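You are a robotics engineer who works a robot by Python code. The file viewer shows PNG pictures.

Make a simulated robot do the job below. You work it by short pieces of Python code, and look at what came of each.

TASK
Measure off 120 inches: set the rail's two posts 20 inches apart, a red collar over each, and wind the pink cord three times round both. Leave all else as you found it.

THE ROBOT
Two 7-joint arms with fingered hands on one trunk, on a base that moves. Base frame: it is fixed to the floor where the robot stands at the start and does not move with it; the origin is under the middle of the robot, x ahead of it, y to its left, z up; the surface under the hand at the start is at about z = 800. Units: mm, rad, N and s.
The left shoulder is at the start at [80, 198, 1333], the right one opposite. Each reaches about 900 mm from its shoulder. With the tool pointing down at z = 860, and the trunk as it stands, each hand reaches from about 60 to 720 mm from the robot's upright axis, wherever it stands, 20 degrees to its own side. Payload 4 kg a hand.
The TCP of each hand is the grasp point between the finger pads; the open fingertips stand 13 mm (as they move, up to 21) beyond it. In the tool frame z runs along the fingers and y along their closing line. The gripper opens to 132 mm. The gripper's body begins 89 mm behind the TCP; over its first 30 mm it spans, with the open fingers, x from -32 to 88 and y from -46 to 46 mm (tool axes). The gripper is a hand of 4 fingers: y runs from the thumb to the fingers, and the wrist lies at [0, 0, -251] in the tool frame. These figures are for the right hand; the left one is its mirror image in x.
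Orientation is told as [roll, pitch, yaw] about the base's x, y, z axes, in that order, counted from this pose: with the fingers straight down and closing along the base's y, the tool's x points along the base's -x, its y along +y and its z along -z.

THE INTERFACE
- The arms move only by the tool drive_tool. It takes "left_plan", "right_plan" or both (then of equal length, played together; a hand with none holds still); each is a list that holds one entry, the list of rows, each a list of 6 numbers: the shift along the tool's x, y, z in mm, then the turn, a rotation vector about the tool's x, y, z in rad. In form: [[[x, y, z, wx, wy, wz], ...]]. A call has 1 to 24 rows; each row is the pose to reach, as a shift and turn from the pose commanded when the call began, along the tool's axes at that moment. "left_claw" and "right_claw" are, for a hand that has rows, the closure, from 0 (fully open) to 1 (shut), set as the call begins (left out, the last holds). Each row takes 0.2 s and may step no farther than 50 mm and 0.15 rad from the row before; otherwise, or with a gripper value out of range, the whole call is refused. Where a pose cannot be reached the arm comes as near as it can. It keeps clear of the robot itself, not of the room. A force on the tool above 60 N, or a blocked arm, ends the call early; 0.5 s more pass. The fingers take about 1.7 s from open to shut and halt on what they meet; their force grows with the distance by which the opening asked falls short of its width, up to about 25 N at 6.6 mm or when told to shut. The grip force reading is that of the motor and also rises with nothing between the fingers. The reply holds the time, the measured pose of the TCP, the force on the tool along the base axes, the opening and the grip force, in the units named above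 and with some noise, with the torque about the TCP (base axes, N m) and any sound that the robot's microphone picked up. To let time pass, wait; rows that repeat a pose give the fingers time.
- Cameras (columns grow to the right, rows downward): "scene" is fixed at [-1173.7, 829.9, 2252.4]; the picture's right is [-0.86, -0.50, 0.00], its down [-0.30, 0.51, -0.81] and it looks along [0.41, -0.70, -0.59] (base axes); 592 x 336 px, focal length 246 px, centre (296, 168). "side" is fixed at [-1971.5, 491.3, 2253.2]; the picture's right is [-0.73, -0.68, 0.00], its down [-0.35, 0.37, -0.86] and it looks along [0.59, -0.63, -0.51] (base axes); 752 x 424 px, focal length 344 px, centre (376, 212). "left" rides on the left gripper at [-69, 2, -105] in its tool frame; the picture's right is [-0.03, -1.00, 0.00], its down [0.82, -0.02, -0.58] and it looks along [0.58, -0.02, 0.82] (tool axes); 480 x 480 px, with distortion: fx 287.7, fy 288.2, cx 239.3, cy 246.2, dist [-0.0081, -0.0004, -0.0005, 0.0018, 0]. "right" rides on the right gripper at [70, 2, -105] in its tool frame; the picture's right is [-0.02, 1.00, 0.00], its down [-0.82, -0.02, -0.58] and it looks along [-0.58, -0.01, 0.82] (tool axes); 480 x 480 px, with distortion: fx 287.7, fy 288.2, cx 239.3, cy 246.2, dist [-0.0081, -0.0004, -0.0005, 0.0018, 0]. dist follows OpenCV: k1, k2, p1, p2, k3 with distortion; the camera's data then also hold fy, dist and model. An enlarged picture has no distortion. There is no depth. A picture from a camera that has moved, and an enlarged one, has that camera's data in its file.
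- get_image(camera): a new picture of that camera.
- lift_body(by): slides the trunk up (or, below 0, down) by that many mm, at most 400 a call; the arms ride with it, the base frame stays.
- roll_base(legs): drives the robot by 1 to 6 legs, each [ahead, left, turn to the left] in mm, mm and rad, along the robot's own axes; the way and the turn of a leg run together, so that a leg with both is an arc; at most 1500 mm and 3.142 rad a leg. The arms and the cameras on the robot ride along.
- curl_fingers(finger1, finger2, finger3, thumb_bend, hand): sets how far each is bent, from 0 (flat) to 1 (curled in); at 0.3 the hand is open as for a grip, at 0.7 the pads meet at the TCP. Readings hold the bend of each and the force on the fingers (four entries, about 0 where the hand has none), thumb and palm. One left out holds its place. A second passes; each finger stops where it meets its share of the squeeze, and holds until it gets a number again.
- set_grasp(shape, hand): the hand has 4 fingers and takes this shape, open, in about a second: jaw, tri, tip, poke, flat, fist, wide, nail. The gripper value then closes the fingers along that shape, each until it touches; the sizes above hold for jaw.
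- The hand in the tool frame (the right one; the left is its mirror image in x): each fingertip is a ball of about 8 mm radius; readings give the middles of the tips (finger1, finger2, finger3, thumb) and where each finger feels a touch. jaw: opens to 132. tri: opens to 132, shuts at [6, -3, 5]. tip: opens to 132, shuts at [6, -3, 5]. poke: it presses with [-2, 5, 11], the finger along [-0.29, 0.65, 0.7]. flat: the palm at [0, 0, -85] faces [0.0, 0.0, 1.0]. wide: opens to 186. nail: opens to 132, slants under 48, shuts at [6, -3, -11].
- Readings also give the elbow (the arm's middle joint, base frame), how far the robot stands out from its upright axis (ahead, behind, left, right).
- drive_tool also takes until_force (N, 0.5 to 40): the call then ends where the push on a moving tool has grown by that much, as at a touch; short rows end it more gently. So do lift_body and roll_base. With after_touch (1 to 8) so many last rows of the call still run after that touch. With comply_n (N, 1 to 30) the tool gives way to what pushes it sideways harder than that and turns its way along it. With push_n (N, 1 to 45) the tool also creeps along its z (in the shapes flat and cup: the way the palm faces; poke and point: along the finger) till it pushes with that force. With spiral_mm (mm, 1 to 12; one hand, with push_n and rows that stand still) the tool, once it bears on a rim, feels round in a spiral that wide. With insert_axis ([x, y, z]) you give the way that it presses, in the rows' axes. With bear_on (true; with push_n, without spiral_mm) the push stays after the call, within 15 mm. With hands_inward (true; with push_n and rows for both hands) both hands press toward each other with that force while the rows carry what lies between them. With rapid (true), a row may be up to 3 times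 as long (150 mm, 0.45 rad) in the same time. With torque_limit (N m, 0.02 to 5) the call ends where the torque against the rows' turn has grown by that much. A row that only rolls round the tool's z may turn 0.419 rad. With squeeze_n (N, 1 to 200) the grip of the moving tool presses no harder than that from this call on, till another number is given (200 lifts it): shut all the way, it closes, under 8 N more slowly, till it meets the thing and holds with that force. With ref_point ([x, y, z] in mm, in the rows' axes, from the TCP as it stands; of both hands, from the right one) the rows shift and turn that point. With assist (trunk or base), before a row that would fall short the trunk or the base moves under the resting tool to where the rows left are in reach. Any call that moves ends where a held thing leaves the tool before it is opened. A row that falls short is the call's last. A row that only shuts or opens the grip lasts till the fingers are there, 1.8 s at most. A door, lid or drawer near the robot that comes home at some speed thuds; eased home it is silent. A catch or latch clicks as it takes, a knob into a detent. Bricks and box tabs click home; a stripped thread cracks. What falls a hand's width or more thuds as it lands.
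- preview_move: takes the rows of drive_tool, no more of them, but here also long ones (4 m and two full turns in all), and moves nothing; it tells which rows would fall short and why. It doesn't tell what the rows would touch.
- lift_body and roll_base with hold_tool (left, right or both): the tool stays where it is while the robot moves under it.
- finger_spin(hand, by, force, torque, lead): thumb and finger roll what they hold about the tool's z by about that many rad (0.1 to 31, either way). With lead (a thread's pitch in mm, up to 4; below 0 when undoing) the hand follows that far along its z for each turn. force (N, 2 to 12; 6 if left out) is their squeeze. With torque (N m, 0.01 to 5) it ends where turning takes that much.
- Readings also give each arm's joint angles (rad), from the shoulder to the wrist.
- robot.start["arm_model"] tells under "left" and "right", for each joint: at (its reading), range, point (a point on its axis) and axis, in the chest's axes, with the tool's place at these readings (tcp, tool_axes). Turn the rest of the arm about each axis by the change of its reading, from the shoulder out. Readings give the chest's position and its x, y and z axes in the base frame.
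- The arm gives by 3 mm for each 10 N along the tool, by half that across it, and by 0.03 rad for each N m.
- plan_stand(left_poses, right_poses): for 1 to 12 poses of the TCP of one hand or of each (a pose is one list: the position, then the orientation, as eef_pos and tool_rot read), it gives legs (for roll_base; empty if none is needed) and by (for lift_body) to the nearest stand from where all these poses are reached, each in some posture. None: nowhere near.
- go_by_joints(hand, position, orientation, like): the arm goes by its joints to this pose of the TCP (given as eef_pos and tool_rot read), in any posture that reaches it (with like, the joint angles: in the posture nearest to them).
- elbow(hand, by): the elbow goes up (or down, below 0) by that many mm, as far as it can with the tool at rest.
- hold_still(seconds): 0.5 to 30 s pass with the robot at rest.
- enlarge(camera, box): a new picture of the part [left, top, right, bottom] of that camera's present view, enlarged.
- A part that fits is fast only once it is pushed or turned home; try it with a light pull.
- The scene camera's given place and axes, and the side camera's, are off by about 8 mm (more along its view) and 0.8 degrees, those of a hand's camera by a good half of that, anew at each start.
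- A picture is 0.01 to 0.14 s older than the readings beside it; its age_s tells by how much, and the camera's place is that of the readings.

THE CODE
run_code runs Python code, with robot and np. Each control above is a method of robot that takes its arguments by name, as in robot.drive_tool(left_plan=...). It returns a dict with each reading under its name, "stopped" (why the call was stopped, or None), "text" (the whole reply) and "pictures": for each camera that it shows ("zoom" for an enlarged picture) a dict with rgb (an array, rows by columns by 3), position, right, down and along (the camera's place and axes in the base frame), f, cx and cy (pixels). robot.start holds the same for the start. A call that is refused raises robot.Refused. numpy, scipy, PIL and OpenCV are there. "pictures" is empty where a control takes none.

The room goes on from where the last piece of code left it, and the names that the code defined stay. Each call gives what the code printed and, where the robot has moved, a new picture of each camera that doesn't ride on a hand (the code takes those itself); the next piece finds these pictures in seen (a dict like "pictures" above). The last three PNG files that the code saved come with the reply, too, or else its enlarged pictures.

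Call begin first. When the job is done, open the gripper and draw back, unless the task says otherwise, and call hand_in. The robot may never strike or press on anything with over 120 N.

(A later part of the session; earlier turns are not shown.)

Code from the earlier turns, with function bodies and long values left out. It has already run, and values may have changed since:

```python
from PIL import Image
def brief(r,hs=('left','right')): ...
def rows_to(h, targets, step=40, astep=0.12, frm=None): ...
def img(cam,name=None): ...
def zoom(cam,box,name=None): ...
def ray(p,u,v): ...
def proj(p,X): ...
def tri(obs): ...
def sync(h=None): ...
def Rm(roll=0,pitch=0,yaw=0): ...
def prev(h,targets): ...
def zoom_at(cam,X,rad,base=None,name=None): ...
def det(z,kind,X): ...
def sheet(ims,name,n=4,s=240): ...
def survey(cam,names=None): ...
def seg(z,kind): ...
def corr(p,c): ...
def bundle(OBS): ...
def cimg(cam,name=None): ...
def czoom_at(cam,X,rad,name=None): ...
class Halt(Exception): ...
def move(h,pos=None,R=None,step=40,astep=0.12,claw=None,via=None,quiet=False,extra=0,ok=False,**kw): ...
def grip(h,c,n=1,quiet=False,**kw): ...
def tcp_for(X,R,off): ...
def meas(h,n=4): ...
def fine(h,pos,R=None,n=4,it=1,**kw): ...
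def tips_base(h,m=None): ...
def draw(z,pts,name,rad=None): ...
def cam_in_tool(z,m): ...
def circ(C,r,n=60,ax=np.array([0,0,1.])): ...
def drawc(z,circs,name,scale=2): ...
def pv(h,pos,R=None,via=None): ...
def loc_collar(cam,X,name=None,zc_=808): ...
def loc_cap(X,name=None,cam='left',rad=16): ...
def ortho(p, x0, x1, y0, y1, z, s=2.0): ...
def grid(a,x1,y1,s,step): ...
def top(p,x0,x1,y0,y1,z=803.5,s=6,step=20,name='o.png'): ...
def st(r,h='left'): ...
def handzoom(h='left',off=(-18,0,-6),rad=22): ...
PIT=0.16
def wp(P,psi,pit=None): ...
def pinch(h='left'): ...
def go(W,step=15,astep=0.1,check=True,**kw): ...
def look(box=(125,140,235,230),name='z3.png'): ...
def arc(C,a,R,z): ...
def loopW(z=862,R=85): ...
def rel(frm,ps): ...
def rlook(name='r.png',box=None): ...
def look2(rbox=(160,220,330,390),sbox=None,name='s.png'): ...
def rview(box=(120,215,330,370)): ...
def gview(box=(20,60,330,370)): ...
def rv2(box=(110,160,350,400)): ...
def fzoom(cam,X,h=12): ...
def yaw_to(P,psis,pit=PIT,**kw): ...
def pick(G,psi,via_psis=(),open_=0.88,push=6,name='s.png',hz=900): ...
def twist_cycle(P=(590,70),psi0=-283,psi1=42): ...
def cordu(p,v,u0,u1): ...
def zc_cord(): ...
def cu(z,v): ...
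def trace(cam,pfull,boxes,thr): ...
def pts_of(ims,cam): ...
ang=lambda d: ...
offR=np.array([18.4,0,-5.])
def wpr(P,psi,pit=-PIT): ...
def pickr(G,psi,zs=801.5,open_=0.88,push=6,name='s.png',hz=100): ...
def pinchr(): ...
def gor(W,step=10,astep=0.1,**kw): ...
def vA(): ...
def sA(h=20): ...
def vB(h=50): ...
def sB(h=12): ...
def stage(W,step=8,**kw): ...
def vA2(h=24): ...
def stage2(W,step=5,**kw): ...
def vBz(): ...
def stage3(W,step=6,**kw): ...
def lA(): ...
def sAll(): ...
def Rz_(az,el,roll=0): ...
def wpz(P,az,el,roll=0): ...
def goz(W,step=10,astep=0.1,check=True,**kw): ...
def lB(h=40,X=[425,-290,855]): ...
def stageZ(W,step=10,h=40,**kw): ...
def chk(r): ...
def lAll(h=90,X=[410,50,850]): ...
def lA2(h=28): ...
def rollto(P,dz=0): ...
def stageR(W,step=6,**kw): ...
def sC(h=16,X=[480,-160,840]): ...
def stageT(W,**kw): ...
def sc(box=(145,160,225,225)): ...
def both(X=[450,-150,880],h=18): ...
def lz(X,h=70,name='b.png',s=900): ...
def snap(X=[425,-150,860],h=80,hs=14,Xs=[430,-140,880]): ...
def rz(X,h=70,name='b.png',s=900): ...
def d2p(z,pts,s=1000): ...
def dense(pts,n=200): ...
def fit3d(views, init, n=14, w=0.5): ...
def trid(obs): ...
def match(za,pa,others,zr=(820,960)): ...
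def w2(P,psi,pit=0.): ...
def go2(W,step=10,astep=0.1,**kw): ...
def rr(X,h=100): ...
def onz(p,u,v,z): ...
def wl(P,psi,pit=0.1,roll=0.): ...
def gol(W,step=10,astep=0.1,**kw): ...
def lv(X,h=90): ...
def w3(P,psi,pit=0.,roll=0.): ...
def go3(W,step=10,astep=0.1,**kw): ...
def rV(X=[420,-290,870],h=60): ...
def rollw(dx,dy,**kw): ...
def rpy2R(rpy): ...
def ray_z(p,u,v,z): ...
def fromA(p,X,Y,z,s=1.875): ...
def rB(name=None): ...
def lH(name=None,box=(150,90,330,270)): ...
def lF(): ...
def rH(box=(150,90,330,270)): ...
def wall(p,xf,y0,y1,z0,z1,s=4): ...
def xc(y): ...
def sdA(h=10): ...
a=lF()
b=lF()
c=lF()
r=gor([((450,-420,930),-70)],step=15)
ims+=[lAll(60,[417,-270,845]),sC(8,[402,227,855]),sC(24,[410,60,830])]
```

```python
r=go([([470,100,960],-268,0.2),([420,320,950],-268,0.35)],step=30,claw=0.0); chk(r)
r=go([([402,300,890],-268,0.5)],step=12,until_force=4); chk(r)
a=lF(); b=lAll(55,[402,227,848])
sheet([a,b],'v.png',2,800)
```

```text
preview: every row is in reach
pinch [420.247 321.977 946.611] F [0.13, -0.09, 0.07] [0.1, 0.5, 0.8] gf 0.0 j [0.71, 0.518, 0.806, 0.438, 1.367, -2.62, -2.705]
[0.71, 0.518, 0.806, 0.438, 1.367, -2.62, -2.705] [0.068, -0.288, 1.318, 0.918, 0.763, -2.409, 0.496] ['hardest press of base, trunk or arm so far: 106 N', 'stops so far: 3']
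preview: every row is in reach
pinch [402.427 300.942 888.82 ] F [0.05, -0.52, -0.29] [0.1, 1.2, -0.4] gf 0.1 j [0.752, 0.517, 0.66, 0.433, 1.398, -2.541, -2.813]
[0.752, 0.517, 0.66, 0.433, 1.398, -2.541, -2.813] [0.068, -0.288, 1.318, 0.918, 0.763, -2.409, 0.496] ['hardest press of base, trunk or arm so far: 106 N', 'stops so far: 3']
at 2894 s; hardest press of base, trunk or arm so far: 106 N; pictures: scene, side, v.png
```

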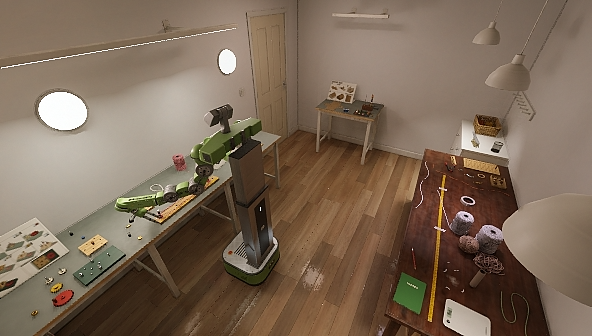

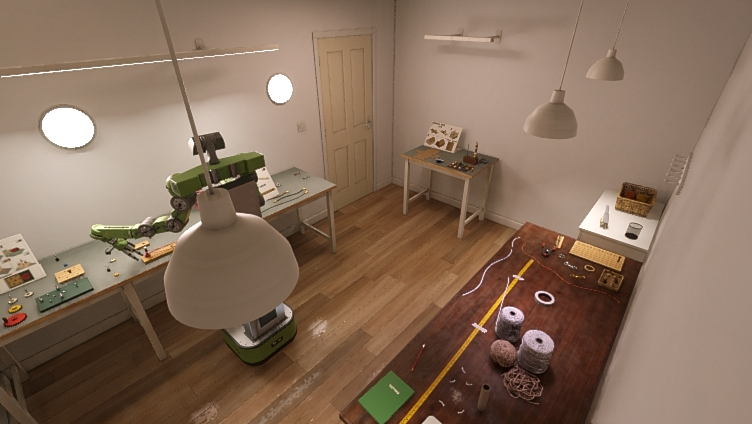

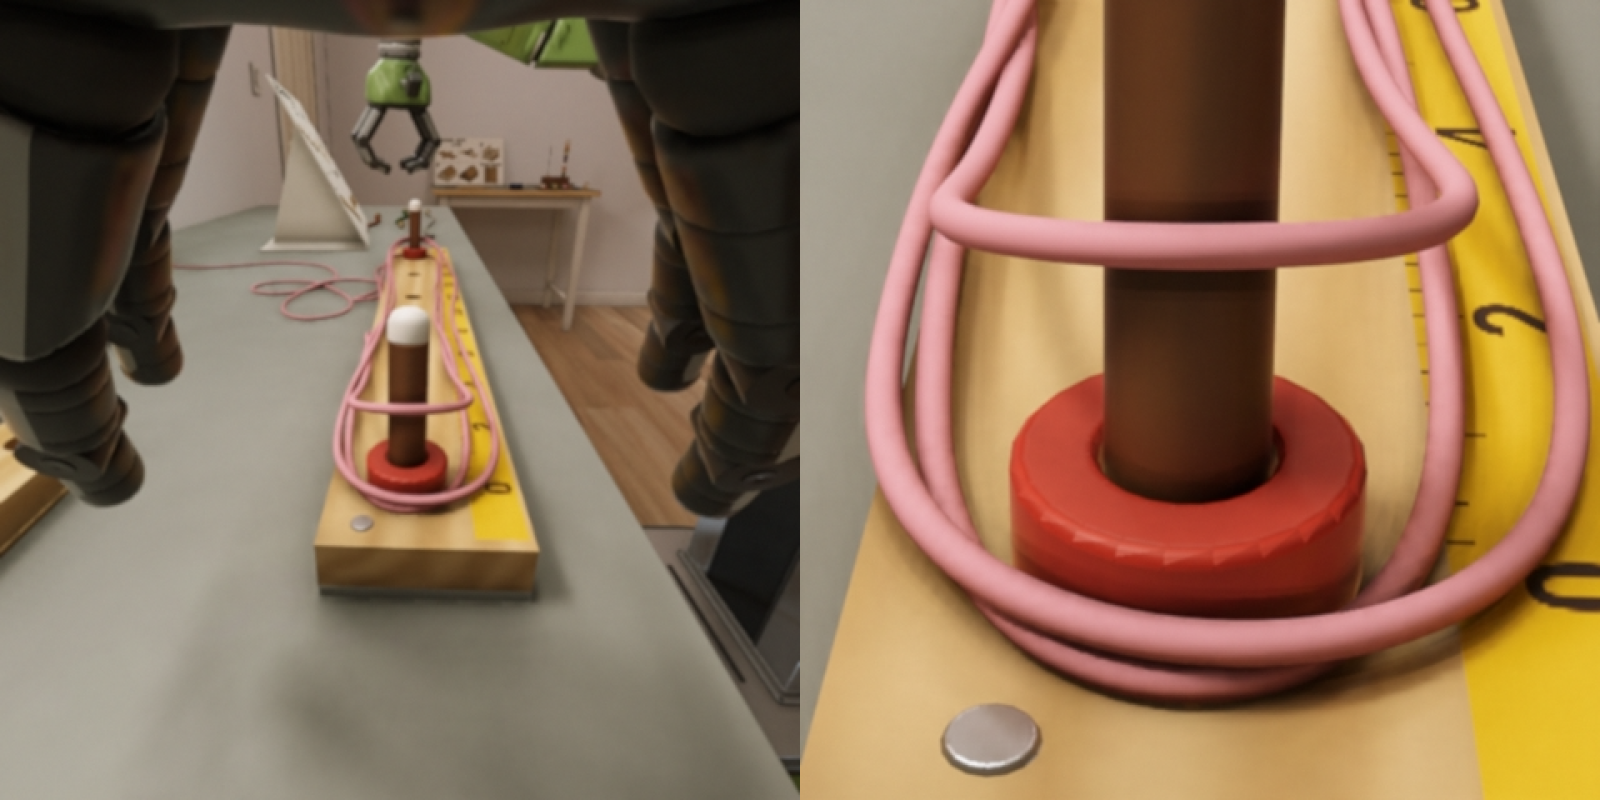

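```python
r=go([([402,295,930],-268,0.3),([403,224,928],-268,0.2)],step=12,until_force=4,claw=0.72); chk(r)
grip('left',0.72,n=5)
ims=[lF()]
r=go([([403,224,885],-268,0.2)],step=5,until_force=2); chk(r)
ims+=[lF(),sdA(12)]
sheet(ims,'v.png',3,640)
```

```text
preview: every row is in reach
pinch [402.909 223.302 927.881] F [-0.38, -0.47, -0.06] [0.1, -0.9, 0.6] gf 0.1 j [0.529, -0.012, 1.166, 0.744, 1.304, -2.653, -2.506]
[0.529, -0.012, 1.166, 0.744, 1.304, -2.653, -2.506] [0.068, -0.288, 1.326, 0.913, 0.77, -2.419, 0.503] ['hardest press of base, trunk or arm so far: 106 N', 'stops so far: 3']
0.72 w 35.9 gf 0.0 tips [[-18.4, 26.0, -11.1], [18.5, 25.8, -11.2], [17.4, -25.8, -10.4], [-17.7, -27.0, -10.9]] ff [0.1, 0.1, 0.0, 0.1, 0.0, 0.0] F [0.1, -1.0, 0.9] None
preview: every row is in reach
pinch [403.602 224.094 883.7  ] F [-0.04, -0.1, -0.58] [0.3, -0.8, 0.1] gf 0.1 j [0.525, 0.01, 0.988, 0.84, 1.182, -2.519, -2.625]
[0.525, 0.01, 0.988, 0.84, 1.182, -2.519, -2.625] [0.068, -0.288, 1.326, 0.913, 0.77, -2.419, 0.503] ['hardest press of base, trunk or arm so far: 106 N', 'stops so far: 3']
at 2903 s; hardest press of base, trunk or arm so far: 106 N; pictures: scene, side, v.png
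```

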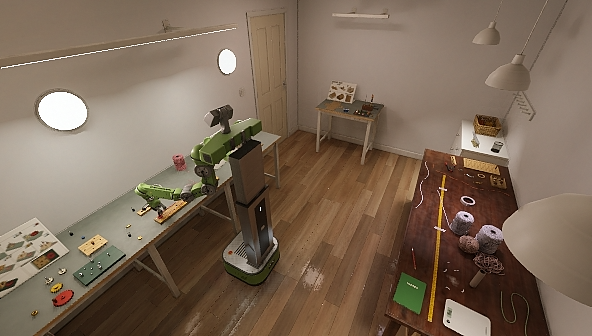

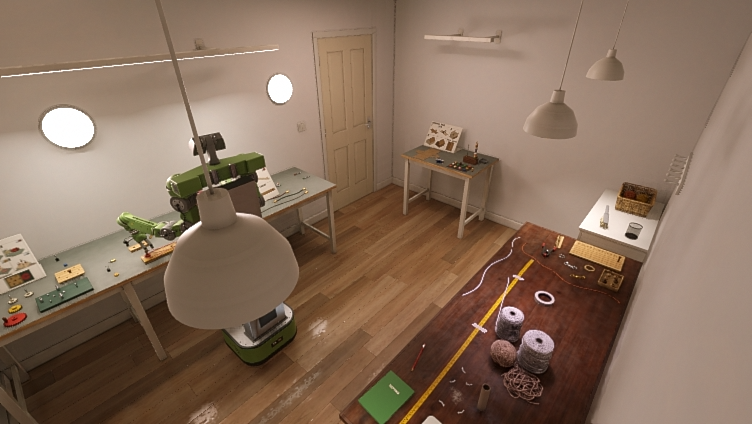

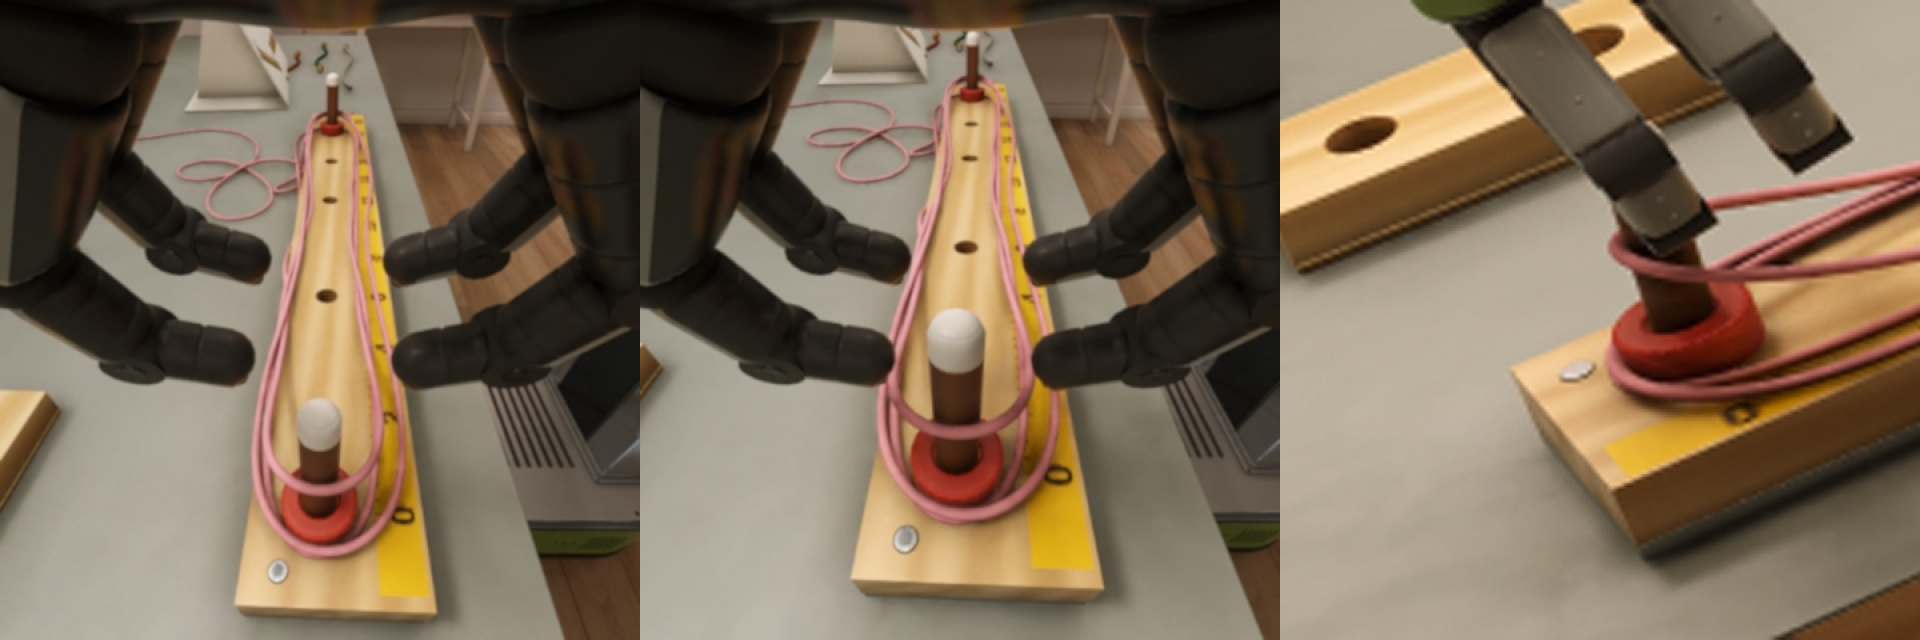

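```python
r=go([([404.5,215,882],-268,0.2)],step=4,until_force=2)
grip('left',0.80,n=4)
ims=[lF()]
r=go([([404.5,215,862],-268,0.2)],step=3,until_force=2,ok=True); ims+=[lF(),sdA(12)]
r=go([([404.5,215,850],-268,0.2)],step=2,until_force=1.5,ok=True); ims+=[lF(),sdA(12),sC(9,[402,227,850])]
sheet(ims,'v.png',3,600)
```

```text
preview: every row is in reach
pinch [405.502 214.194 880.8  ] F [-0.24, -0.13, 0.08] [0.4, 0.1, -0.9] gf 0.0 j [0.506, -0.005, 0.99, 0.852, 1.173, -2.506, -2.616]
0.8 w 25.4 gf 0.1 tips [[-18.2, 20.7, -11.3], [17.6, 20.8, -10.4], [18.0, -20.9, -10.9], [-18.1, -21.3, -10.6]] ff [0.0, 0.0, 0.0, 0.0, 0.0, 0.0] F [0.5, 0.3, -0.1] None
preview: every row is in reach
pinch [404.239 213.492 861.2  ] F [0.04, 0.15, 0.17] [0.5, -0.3, 0.0] gf 0.1 j [0.506, 0.012, 0.913, 0.876, 1.119, -2.436, -2.676]
preview: every row is in reach
pinch [405.039 214.592 849.9  ] F [0.23, 0.54, 0.02] [0.3, 0.6, -0.7] gf 0.1 j [0.506, 0.023, 0.873, 0.885, 1.087, -2.396, -2.709]
at 2909 s; hardest press of base, trunk or arm so far: 106 N; pictures: scene, side, v.png
```

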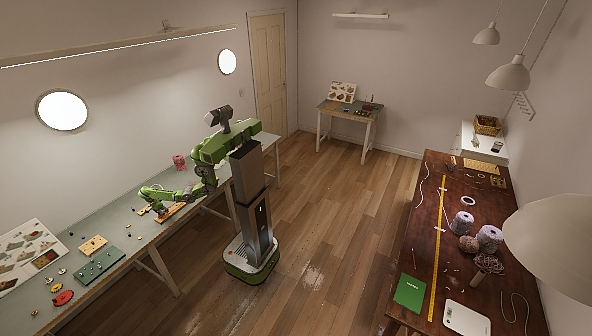

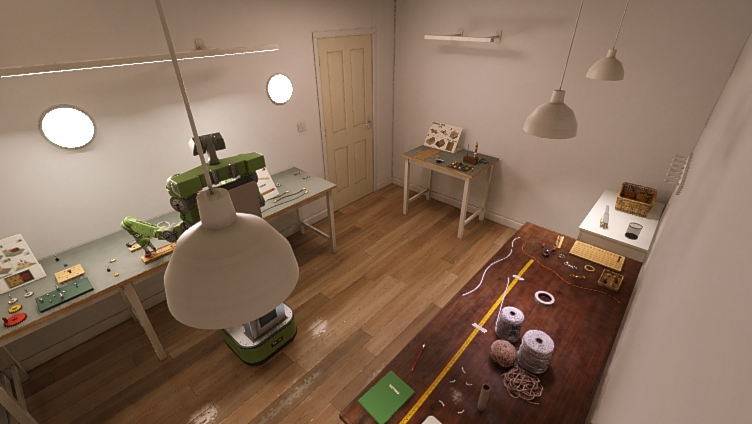

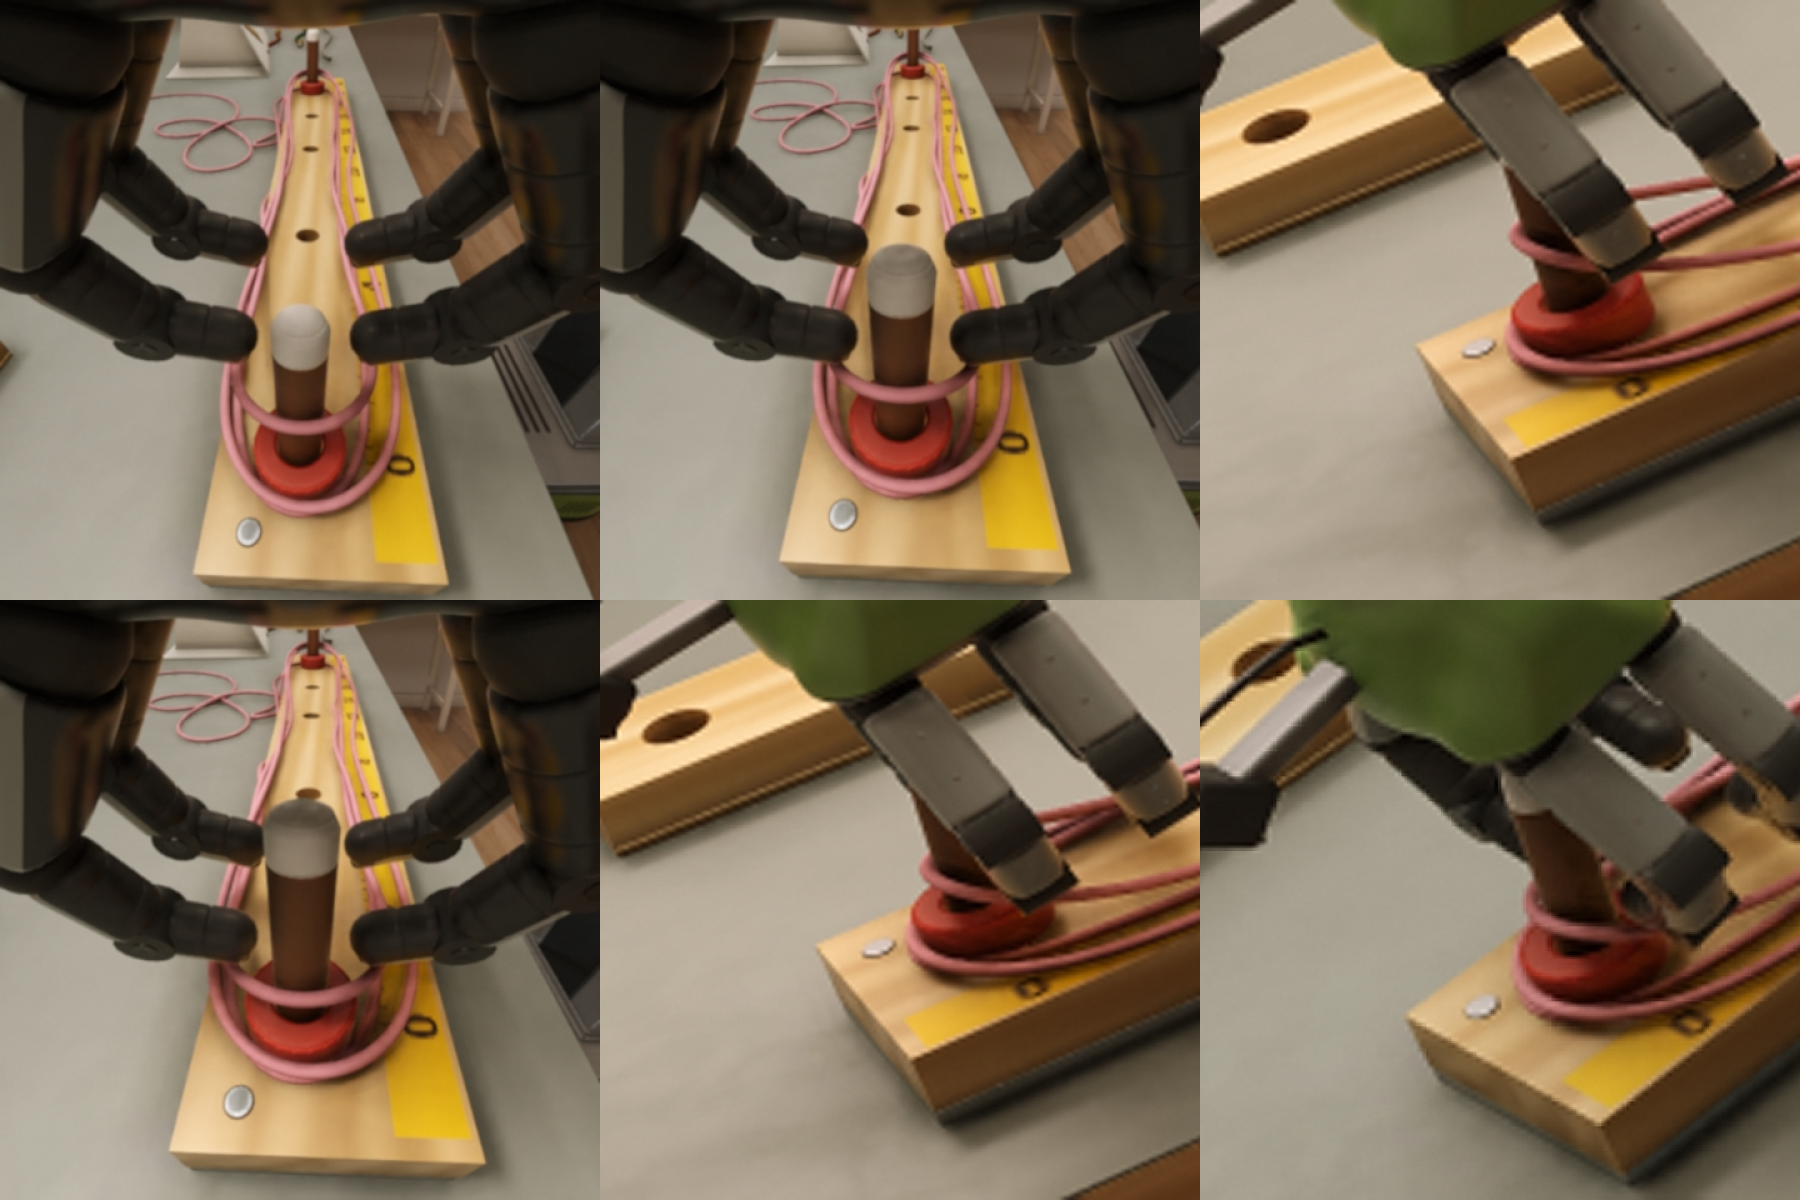

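```python
r=go([([404.5,215,843],-268,0.2)],step=1.5,until_force=1.5,ok=True); robot.hold_still(seconds=3); ims=[lF(),sdA(12)]
r=go([([404.5,215,870],-268,0.2)],step=3,until_force=2,ok=True); ims+=[sdA(12)]
r=go([([404.5,215,925],-268,0.2)],step=8,until_force=2,ok=True); ims+=[lF(),sdA(12)]
robot.hold_still(seconds=15); ims+=[sdA(12)]
sheet(ims,'v.png',3,600)
```

```text
preview: every row is in reach
pinch [405.478 214.296 842.002] F [-0.34, 0.05, -0.29] [-0.1, -0.1, 0.6] gf 0.1 j [0.506, 0.031, 0.845, 0.888, 1.068, -2.37, -2.731]
preview: every row is in reach
pinch [405.078 214.996 869.102] F [-0.07, -0.04, 0.11] [-0.1, 0.3, -0.6] gf 0.0 j [0.506, 0.007, 0.944, 0.862, 1.138, -2.463, -2.655]
preview: every row is in reach
pinch [403.778 215.396 925.202] F [0.04, -0.61, 0.28] [0.2, -0.2, 0.1] gf 0.2 j [0.508, -0.033, 1.176, 0.75, 1.283, -2.637, -2.499]
at 2934 s; hardest press of base, trunk or arm so far: 106 N; pictures: scene, side, v.png
```

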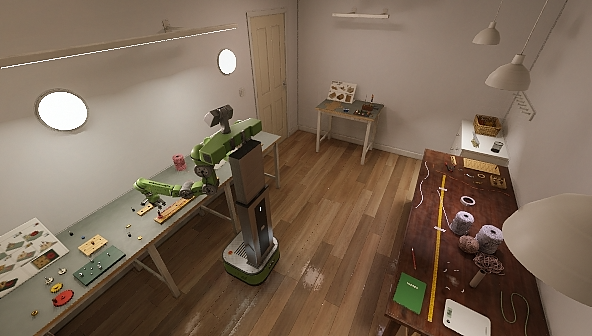

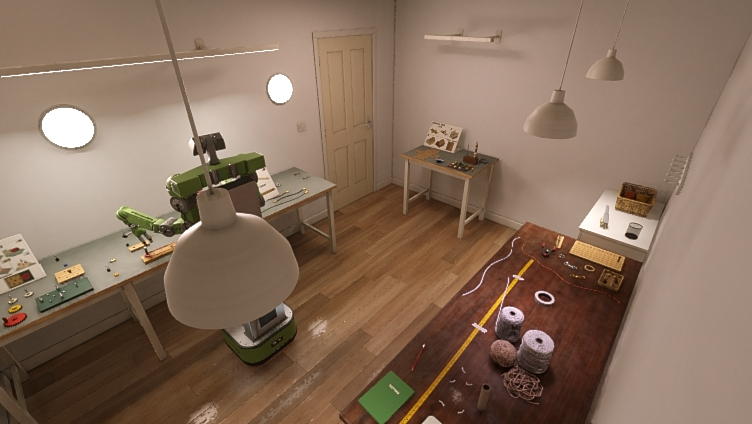

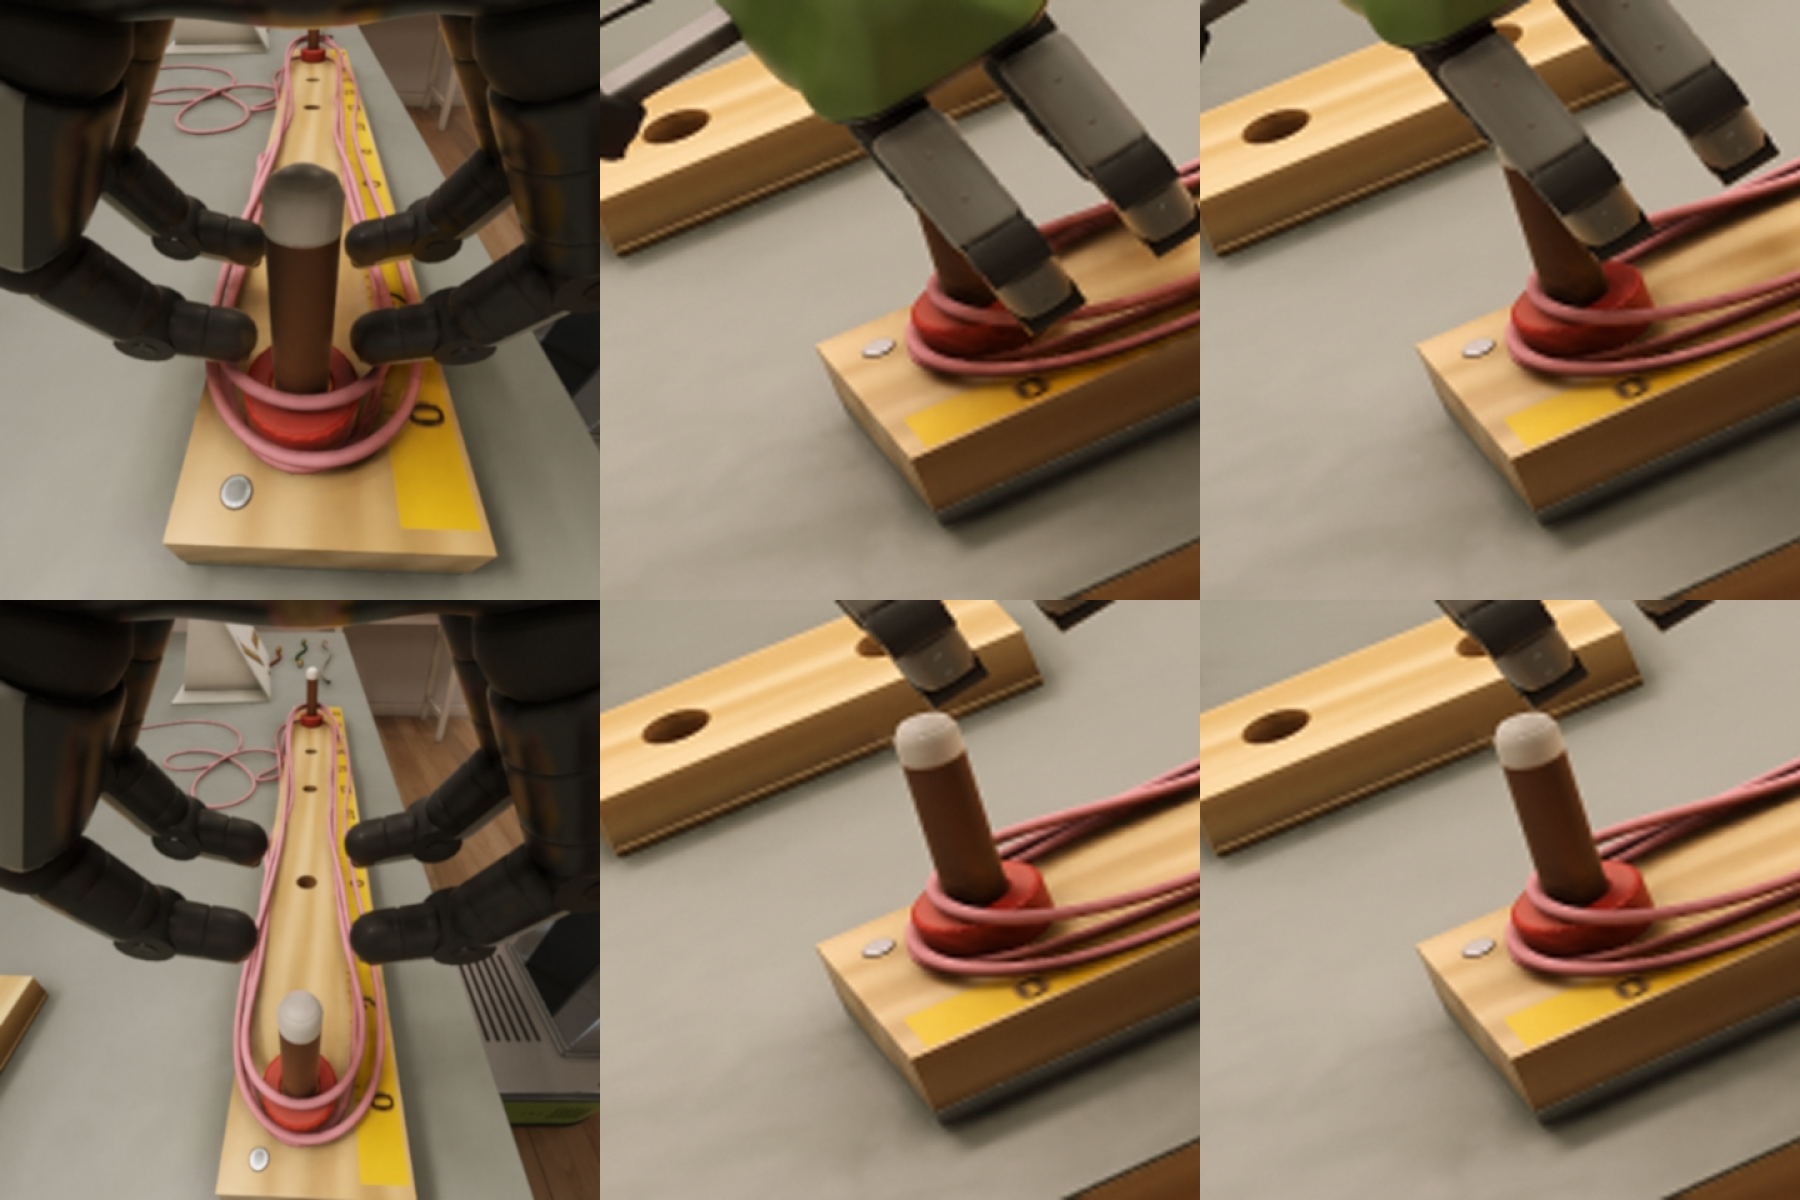

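```python
r=gor([((400,-500,980),-50)],step=25)
r=go([([410,100,935],-268,0.2),([418,-200,935],-268,0.2),([418.5,-266,925],-268,0.15)],step=25,until_force=4); chk(r)
ims=[lF(),lAll(60,[417,-280,850])]
sheet(ims,'v.png',2,700)
```

```text
preview: every row is in reach
pinchr [ 401.447 -500.235  980.143] F [-0.36, -0.4, 0.27] gf 0.1 j [0.302, -0.463, 1.471, 1.094, 0.956, -2.587, 0.056]
preview: every row is in reach
pinch [ 418.941 -264.897  923.137] F [-0.39, 0.18, 0.05] [-1.6, -0.6, -0.2] gf 0.1 j [-0.595, 0.01, 1.201, 0.648, 0.911, -2.213, -1.747]
[-0.595, 0.01, 1.201, 0.648, 0.911, -2.213, -1.747] [0.302, -0.464, 1.473, 1.094, 0.956, -2.588, 0.058] ['hardest press of base, trunk or arm so far: 106 N', 'stops so far: 3']
at 2956 s; hardest press of base, trunk or arm so far: 106 N; pictures: scene, side, v.png
```

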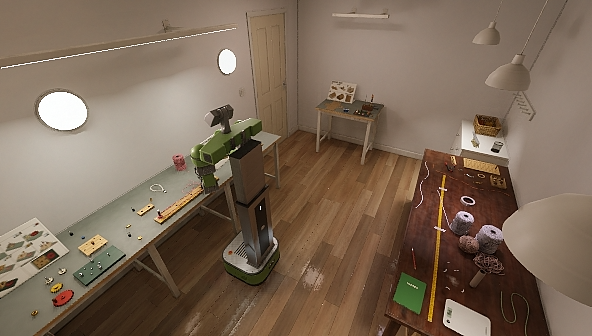

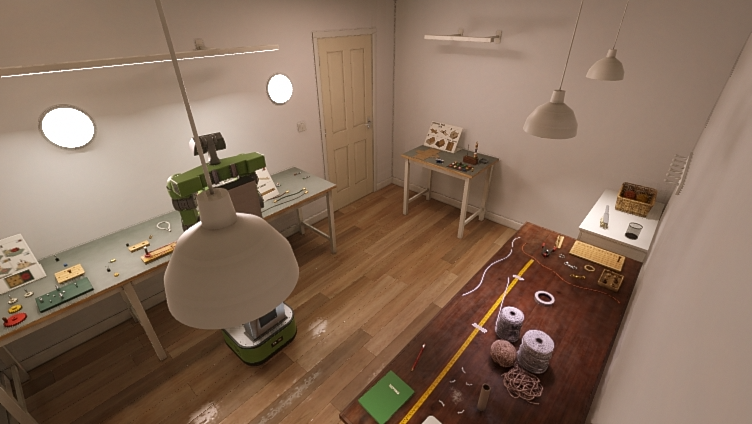

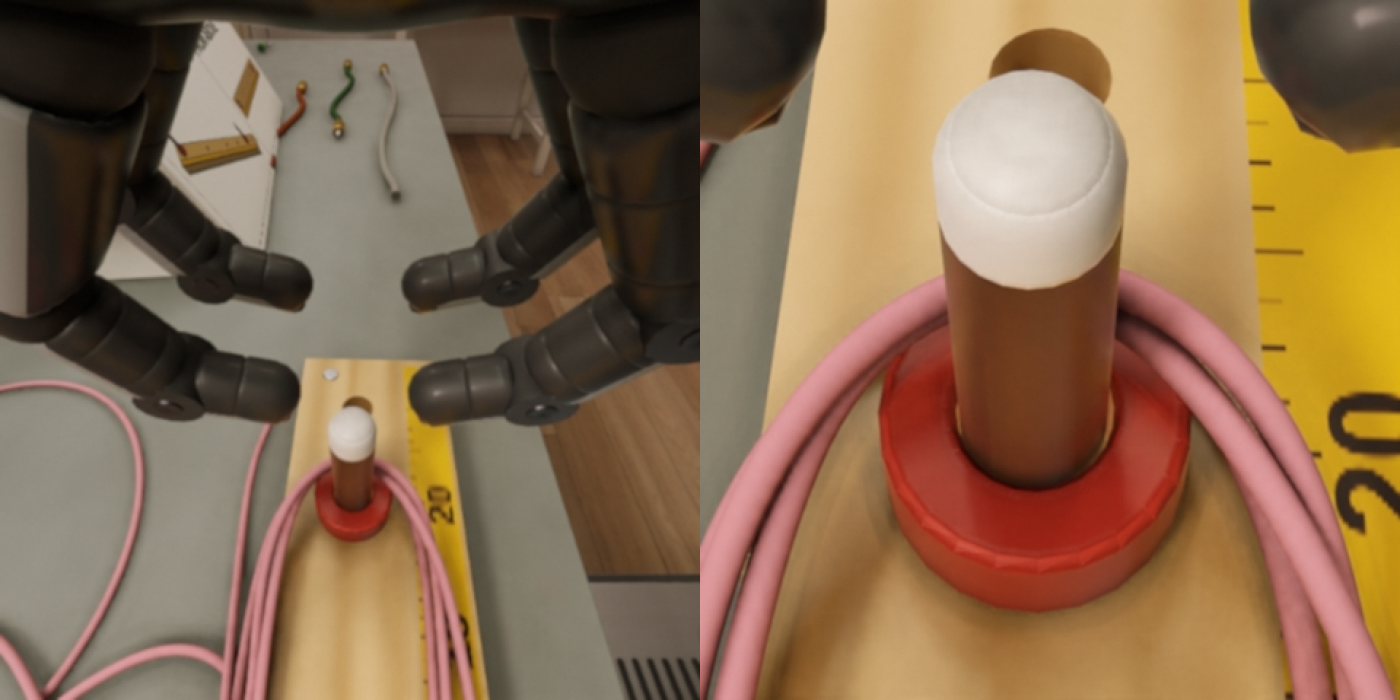

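```python
r=go([([418.8,-267,885],-268,0.15)],step=5,until_force=1.5); ims=[lF()]
r=go([([418.8,-267,860],-268,0.15)],step=3,until_force=1.5); ims+=[lF()]
r=go([([418.8,-267,846],-268,0.15)],step=1.5,until_force=1.5,ok=True); robot.hold_still(seconds=3); ims+=[lF()]
r=go([([418.8,-267,870],-268,0.15)],step=3,until_force=2,ok=True)
r=go([([418.8,-267,925],-268,0.15)],step=8,until_force=2,ok=True); ims+=[lF()]
r=go([([480,-130,915],-285,0.35)],step=20,claw=0.1,via=None) if False else go([([440,-200,935],-275,0.25),([480,-130,915],-285,0.35)],step=20,claw=0.1); chk(r)
ims+=[lF(),lAll(60,[425,-270,845])]
sheet(ims,'v.png',3,600)
```

```text
preview: every row is in reach
pinch [ 420.041 -265.597  883.537] F [0.26, 0.01, -0.15] [-0.4, 0.8, -0.5] gf 0.1 j [-0.595, 0.024, 1.089, 0.667, 0.84, -2.093, -1.827]
preview: every row is in reach
pinch [ 420.941 -265.702  859.274] F [0.32, -0.39, 0.15] [-0.6, -0.4, 0.1] gf 0.1 j [-0.595, 0.033, 1.025, 0.674, 0.796, -2.019, -1.874]
preview: every row is in reach
pinch [ 421.341 -267.202  846.374] F [-0.46, -0.2, 0.29] [0.6, 0.7, -0.1] gf 0.0 j [-0.597, 0.044, 0.986, 0.672, 0.773, -1.974, -1.901]
preview: every row is in reach
pinch [ 419.841 -266.302  867.974] F [0.06, 0.0, 0.08] [-0.7, -0.2, 0.5] gf 0.1 j [-0.597, 0.031, 1.051, 0.668, 0.812, -2.047, -1.857]
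preview: every row is in reach
pinch [ 420.941 -267.902  923.774] F [0.0, 0.16, 0.0] [-0.2, -0.2, 0.4] gf 0.1 j [-0.597, 0.019, 1.199, 0.635, 0.908, -2.208, -1.749]
preview: every row is in reach
pinch [ 481.147 -128.802  914.203] F [0.01, 0.52, -0.54] [-0.1, 0.3, 0.2] gf 0.2 j [-0.18, 0.096, 1.1, 0.607, 1.216, -2.32, -2.33]
[-0.18, 0.096, 1.1, 0.607, 1.216, -2.32, -2.33] [0.302, -0.466, 1.475, 1.096, 0.956, -2.588, 0.058] ['hardest press of base, trunk or arm so far: 106 N', 'stops so far: 3']
at 2974 s; hardest press of base, trunk or arm so far: 106 N; pictures: scene, side, v.png
```

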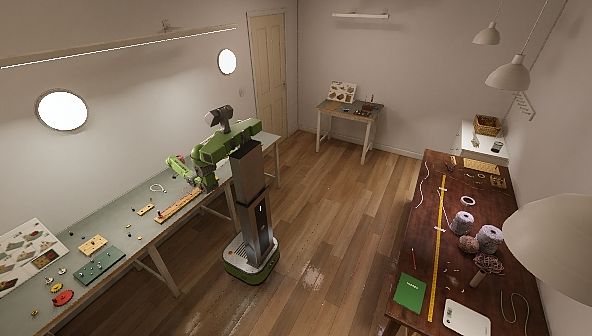

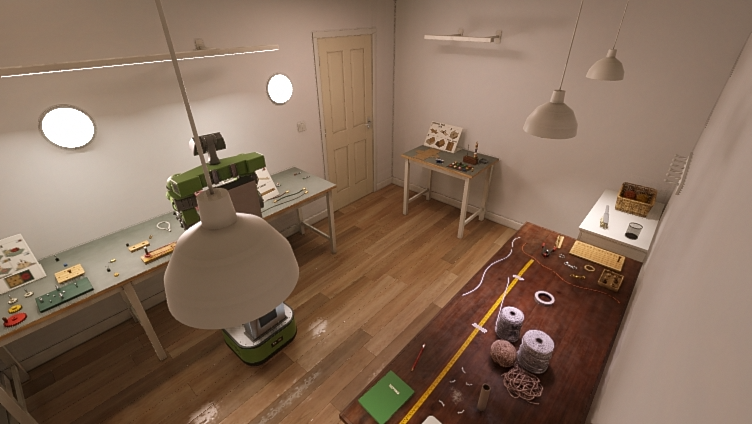

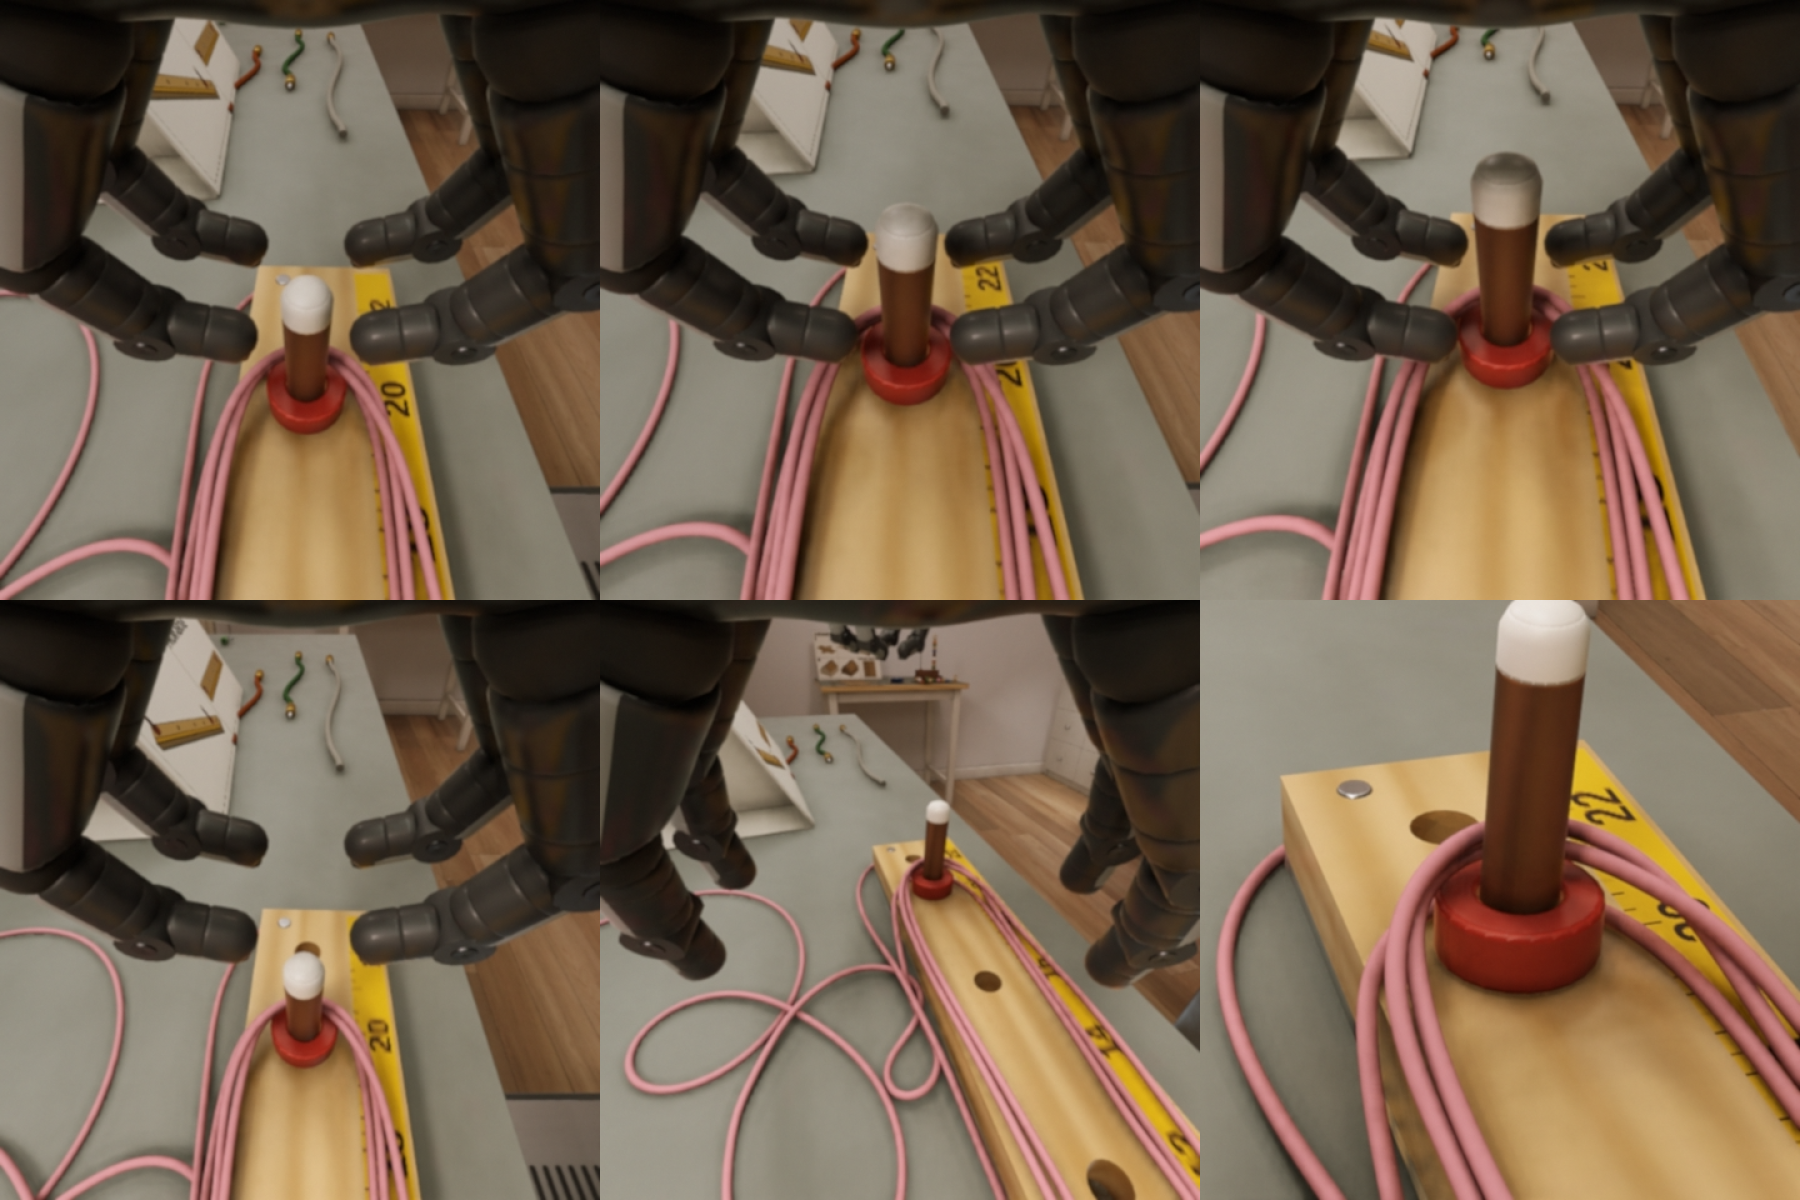

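```python
r=go([([430,60,960],-268,0.2)],step=25); chk(r)
r=gor([((420,-400,950),-20,-0.1),((440,-350,940),0,-0.0)],step=20); chk(r)
pR=cimg('right')
top(pR,360,600,-440,-160,z=804,s=3.5,name='o.png')
Image.fromarray(rB()).resize((800,800)).save('a.png'); print(offR,PIT)
```

```text
preview: every row is in reach
pinch [429.579  61.192 959.357] F [-0.2, 0.3, 0.2] [-0.1, -1.0, -0.8] gf 0.0 j [0.168, -0.253, 1.487, 0.705, 1.26, -2.574, -2.204]
[0.168, -0.253, 1.487, 0.705, 1.26, -2.574, -2.204] [0.302, -0.464, 1.473, 1.094, 0.956, -2.588, 0.058] ['hardest press of base, trunk or arm so far: 106 N', 'stops so far: 3']
preview: every row is in reach
pinchr [ 439.705 -350.     940.218] F [-0.16, 0.17, 0.31] gf 0.1 j [-0.049, -0.188, 1.283, 0.876, 1.056, -2.588, -0.415]
[0.168, -0.253, 1.492, 0.702, 1.265, -2.58, -2.201] [-0.049, -0.188, 1.283, 0.876, 1.056, -2.588, -0.415] ['hardest press of base, trunk or arm so far: 106 N', 'stops so far: 3']
[18.4  0.  -5. ] 0.16
at 2979 s; hardest press of base, trunk or arm so far: 106 N; pictures: scene, side, o.png, a.png
```

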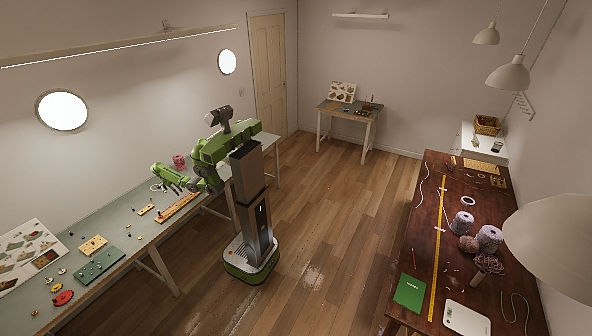

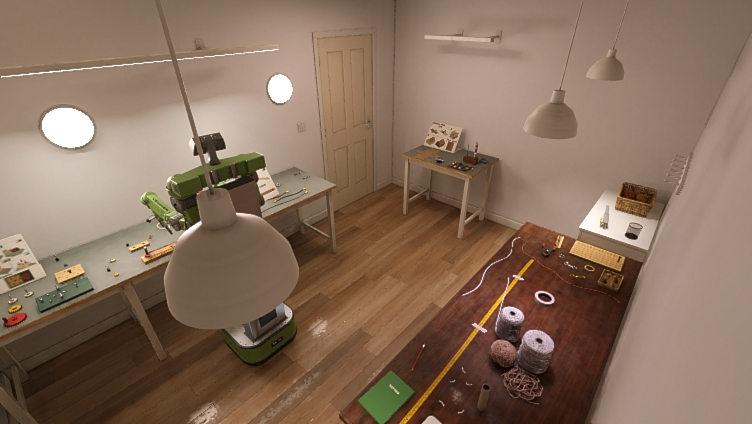

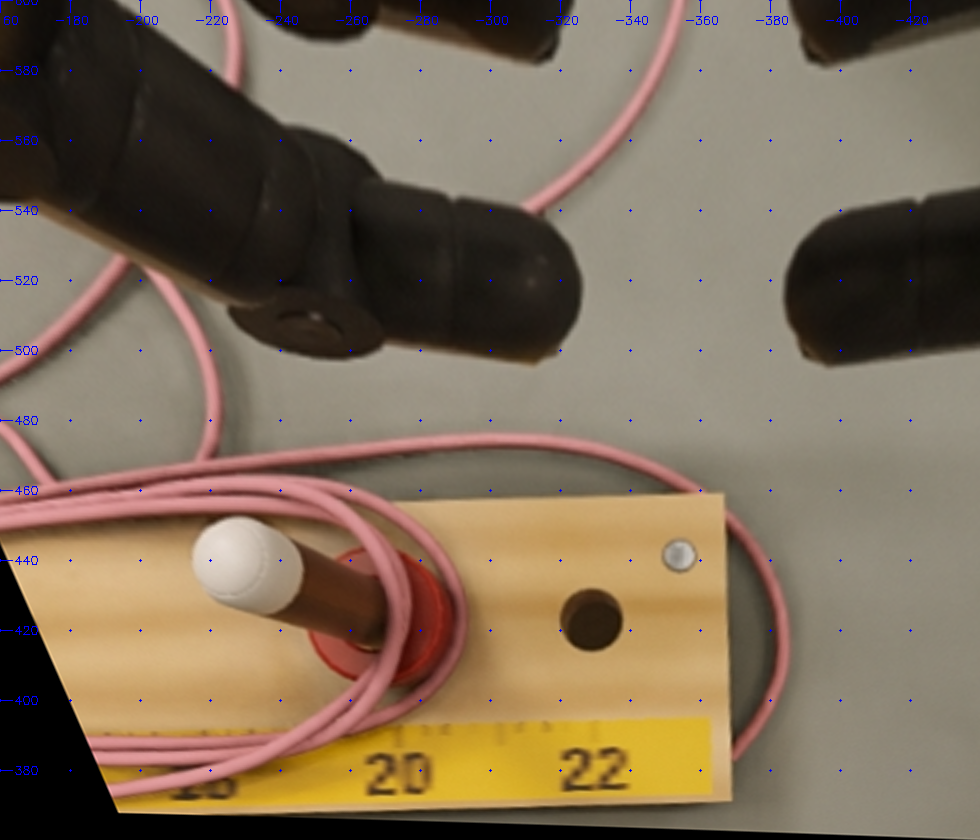

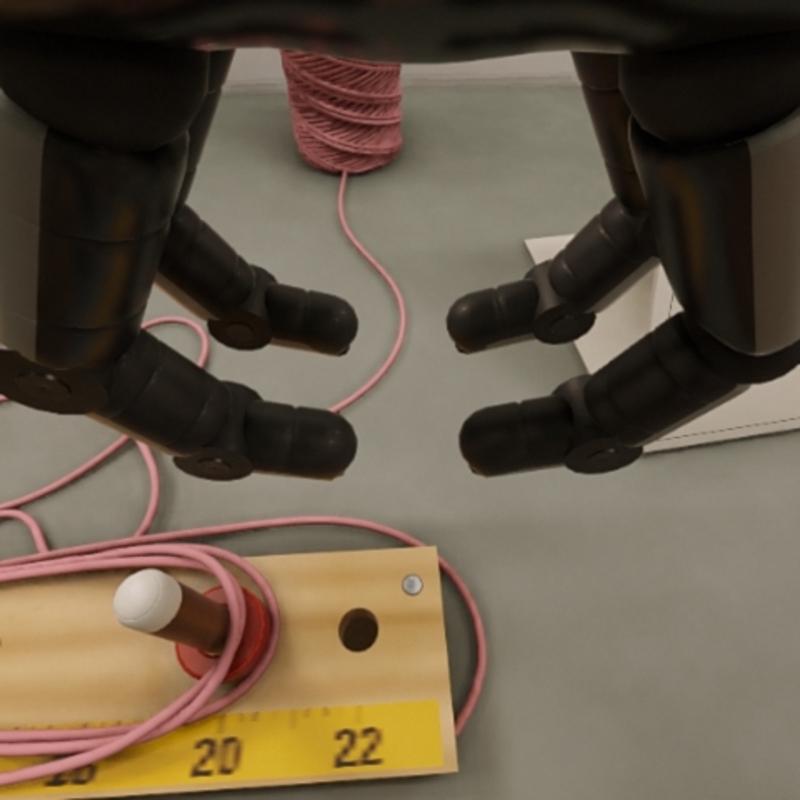

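```python
r=gor([((440,-380,930),-45,-0.2)],step=15,claw=0.1)
r=grip('right',0.1,n=8); 
tips=np.array(r['right_fingertips']); 
from scipy.spatial.transform import Rotation as Rot
Rh=Rm(0,-0.2,np.radians(-45))@Rot.from_rotvec([0.10,0,0]).as_matrix()
for s in (1,-1):
    Rt=Rm(0,-0.2,np.radians(-45))@Rot.from_rotvec([0.10*s,0,0]).as_matrix()
    print(s,(Rt@tips.T).T.round(1))
```

```text
preview: every row is in reach
pinchr [ 441.05  -379.632  931.431] F [0.09, -0.31, -0.08] gf 0.1 j [-0.044, -0.377, 1.326, 1.033, 0.705, -2.346, 0.126]
0.1 w 119.4 gf 0.1 tips [[17.8, 66.7, 5.2], [-18.1, 66.8, 6.5], [-18.5, -67.4, 5.2], [19.1, -68.3, 6.2]] ff [0.0, 0.0, 0.0, 0.1, 0.0, 0.1] F [-0.7, -0.8, 0.6] None
1 [[ 35.9  57.2 -15.1]
 [ 60.9  32.2  -9.3]
 [-35.2 -60.4   5.2]
 [-61.8 -35.2  -3.2]]
-1 [[ 34.8  59.8  -2.1]
 [ 60.   34.9   3.8]
 [-32.6 -61.5  -8. ]
 [-59.  -36.2 -16.5]]
at 2983 s; hardest press of base, trunk or arm so far: 106 N; pictures: scene, side
```

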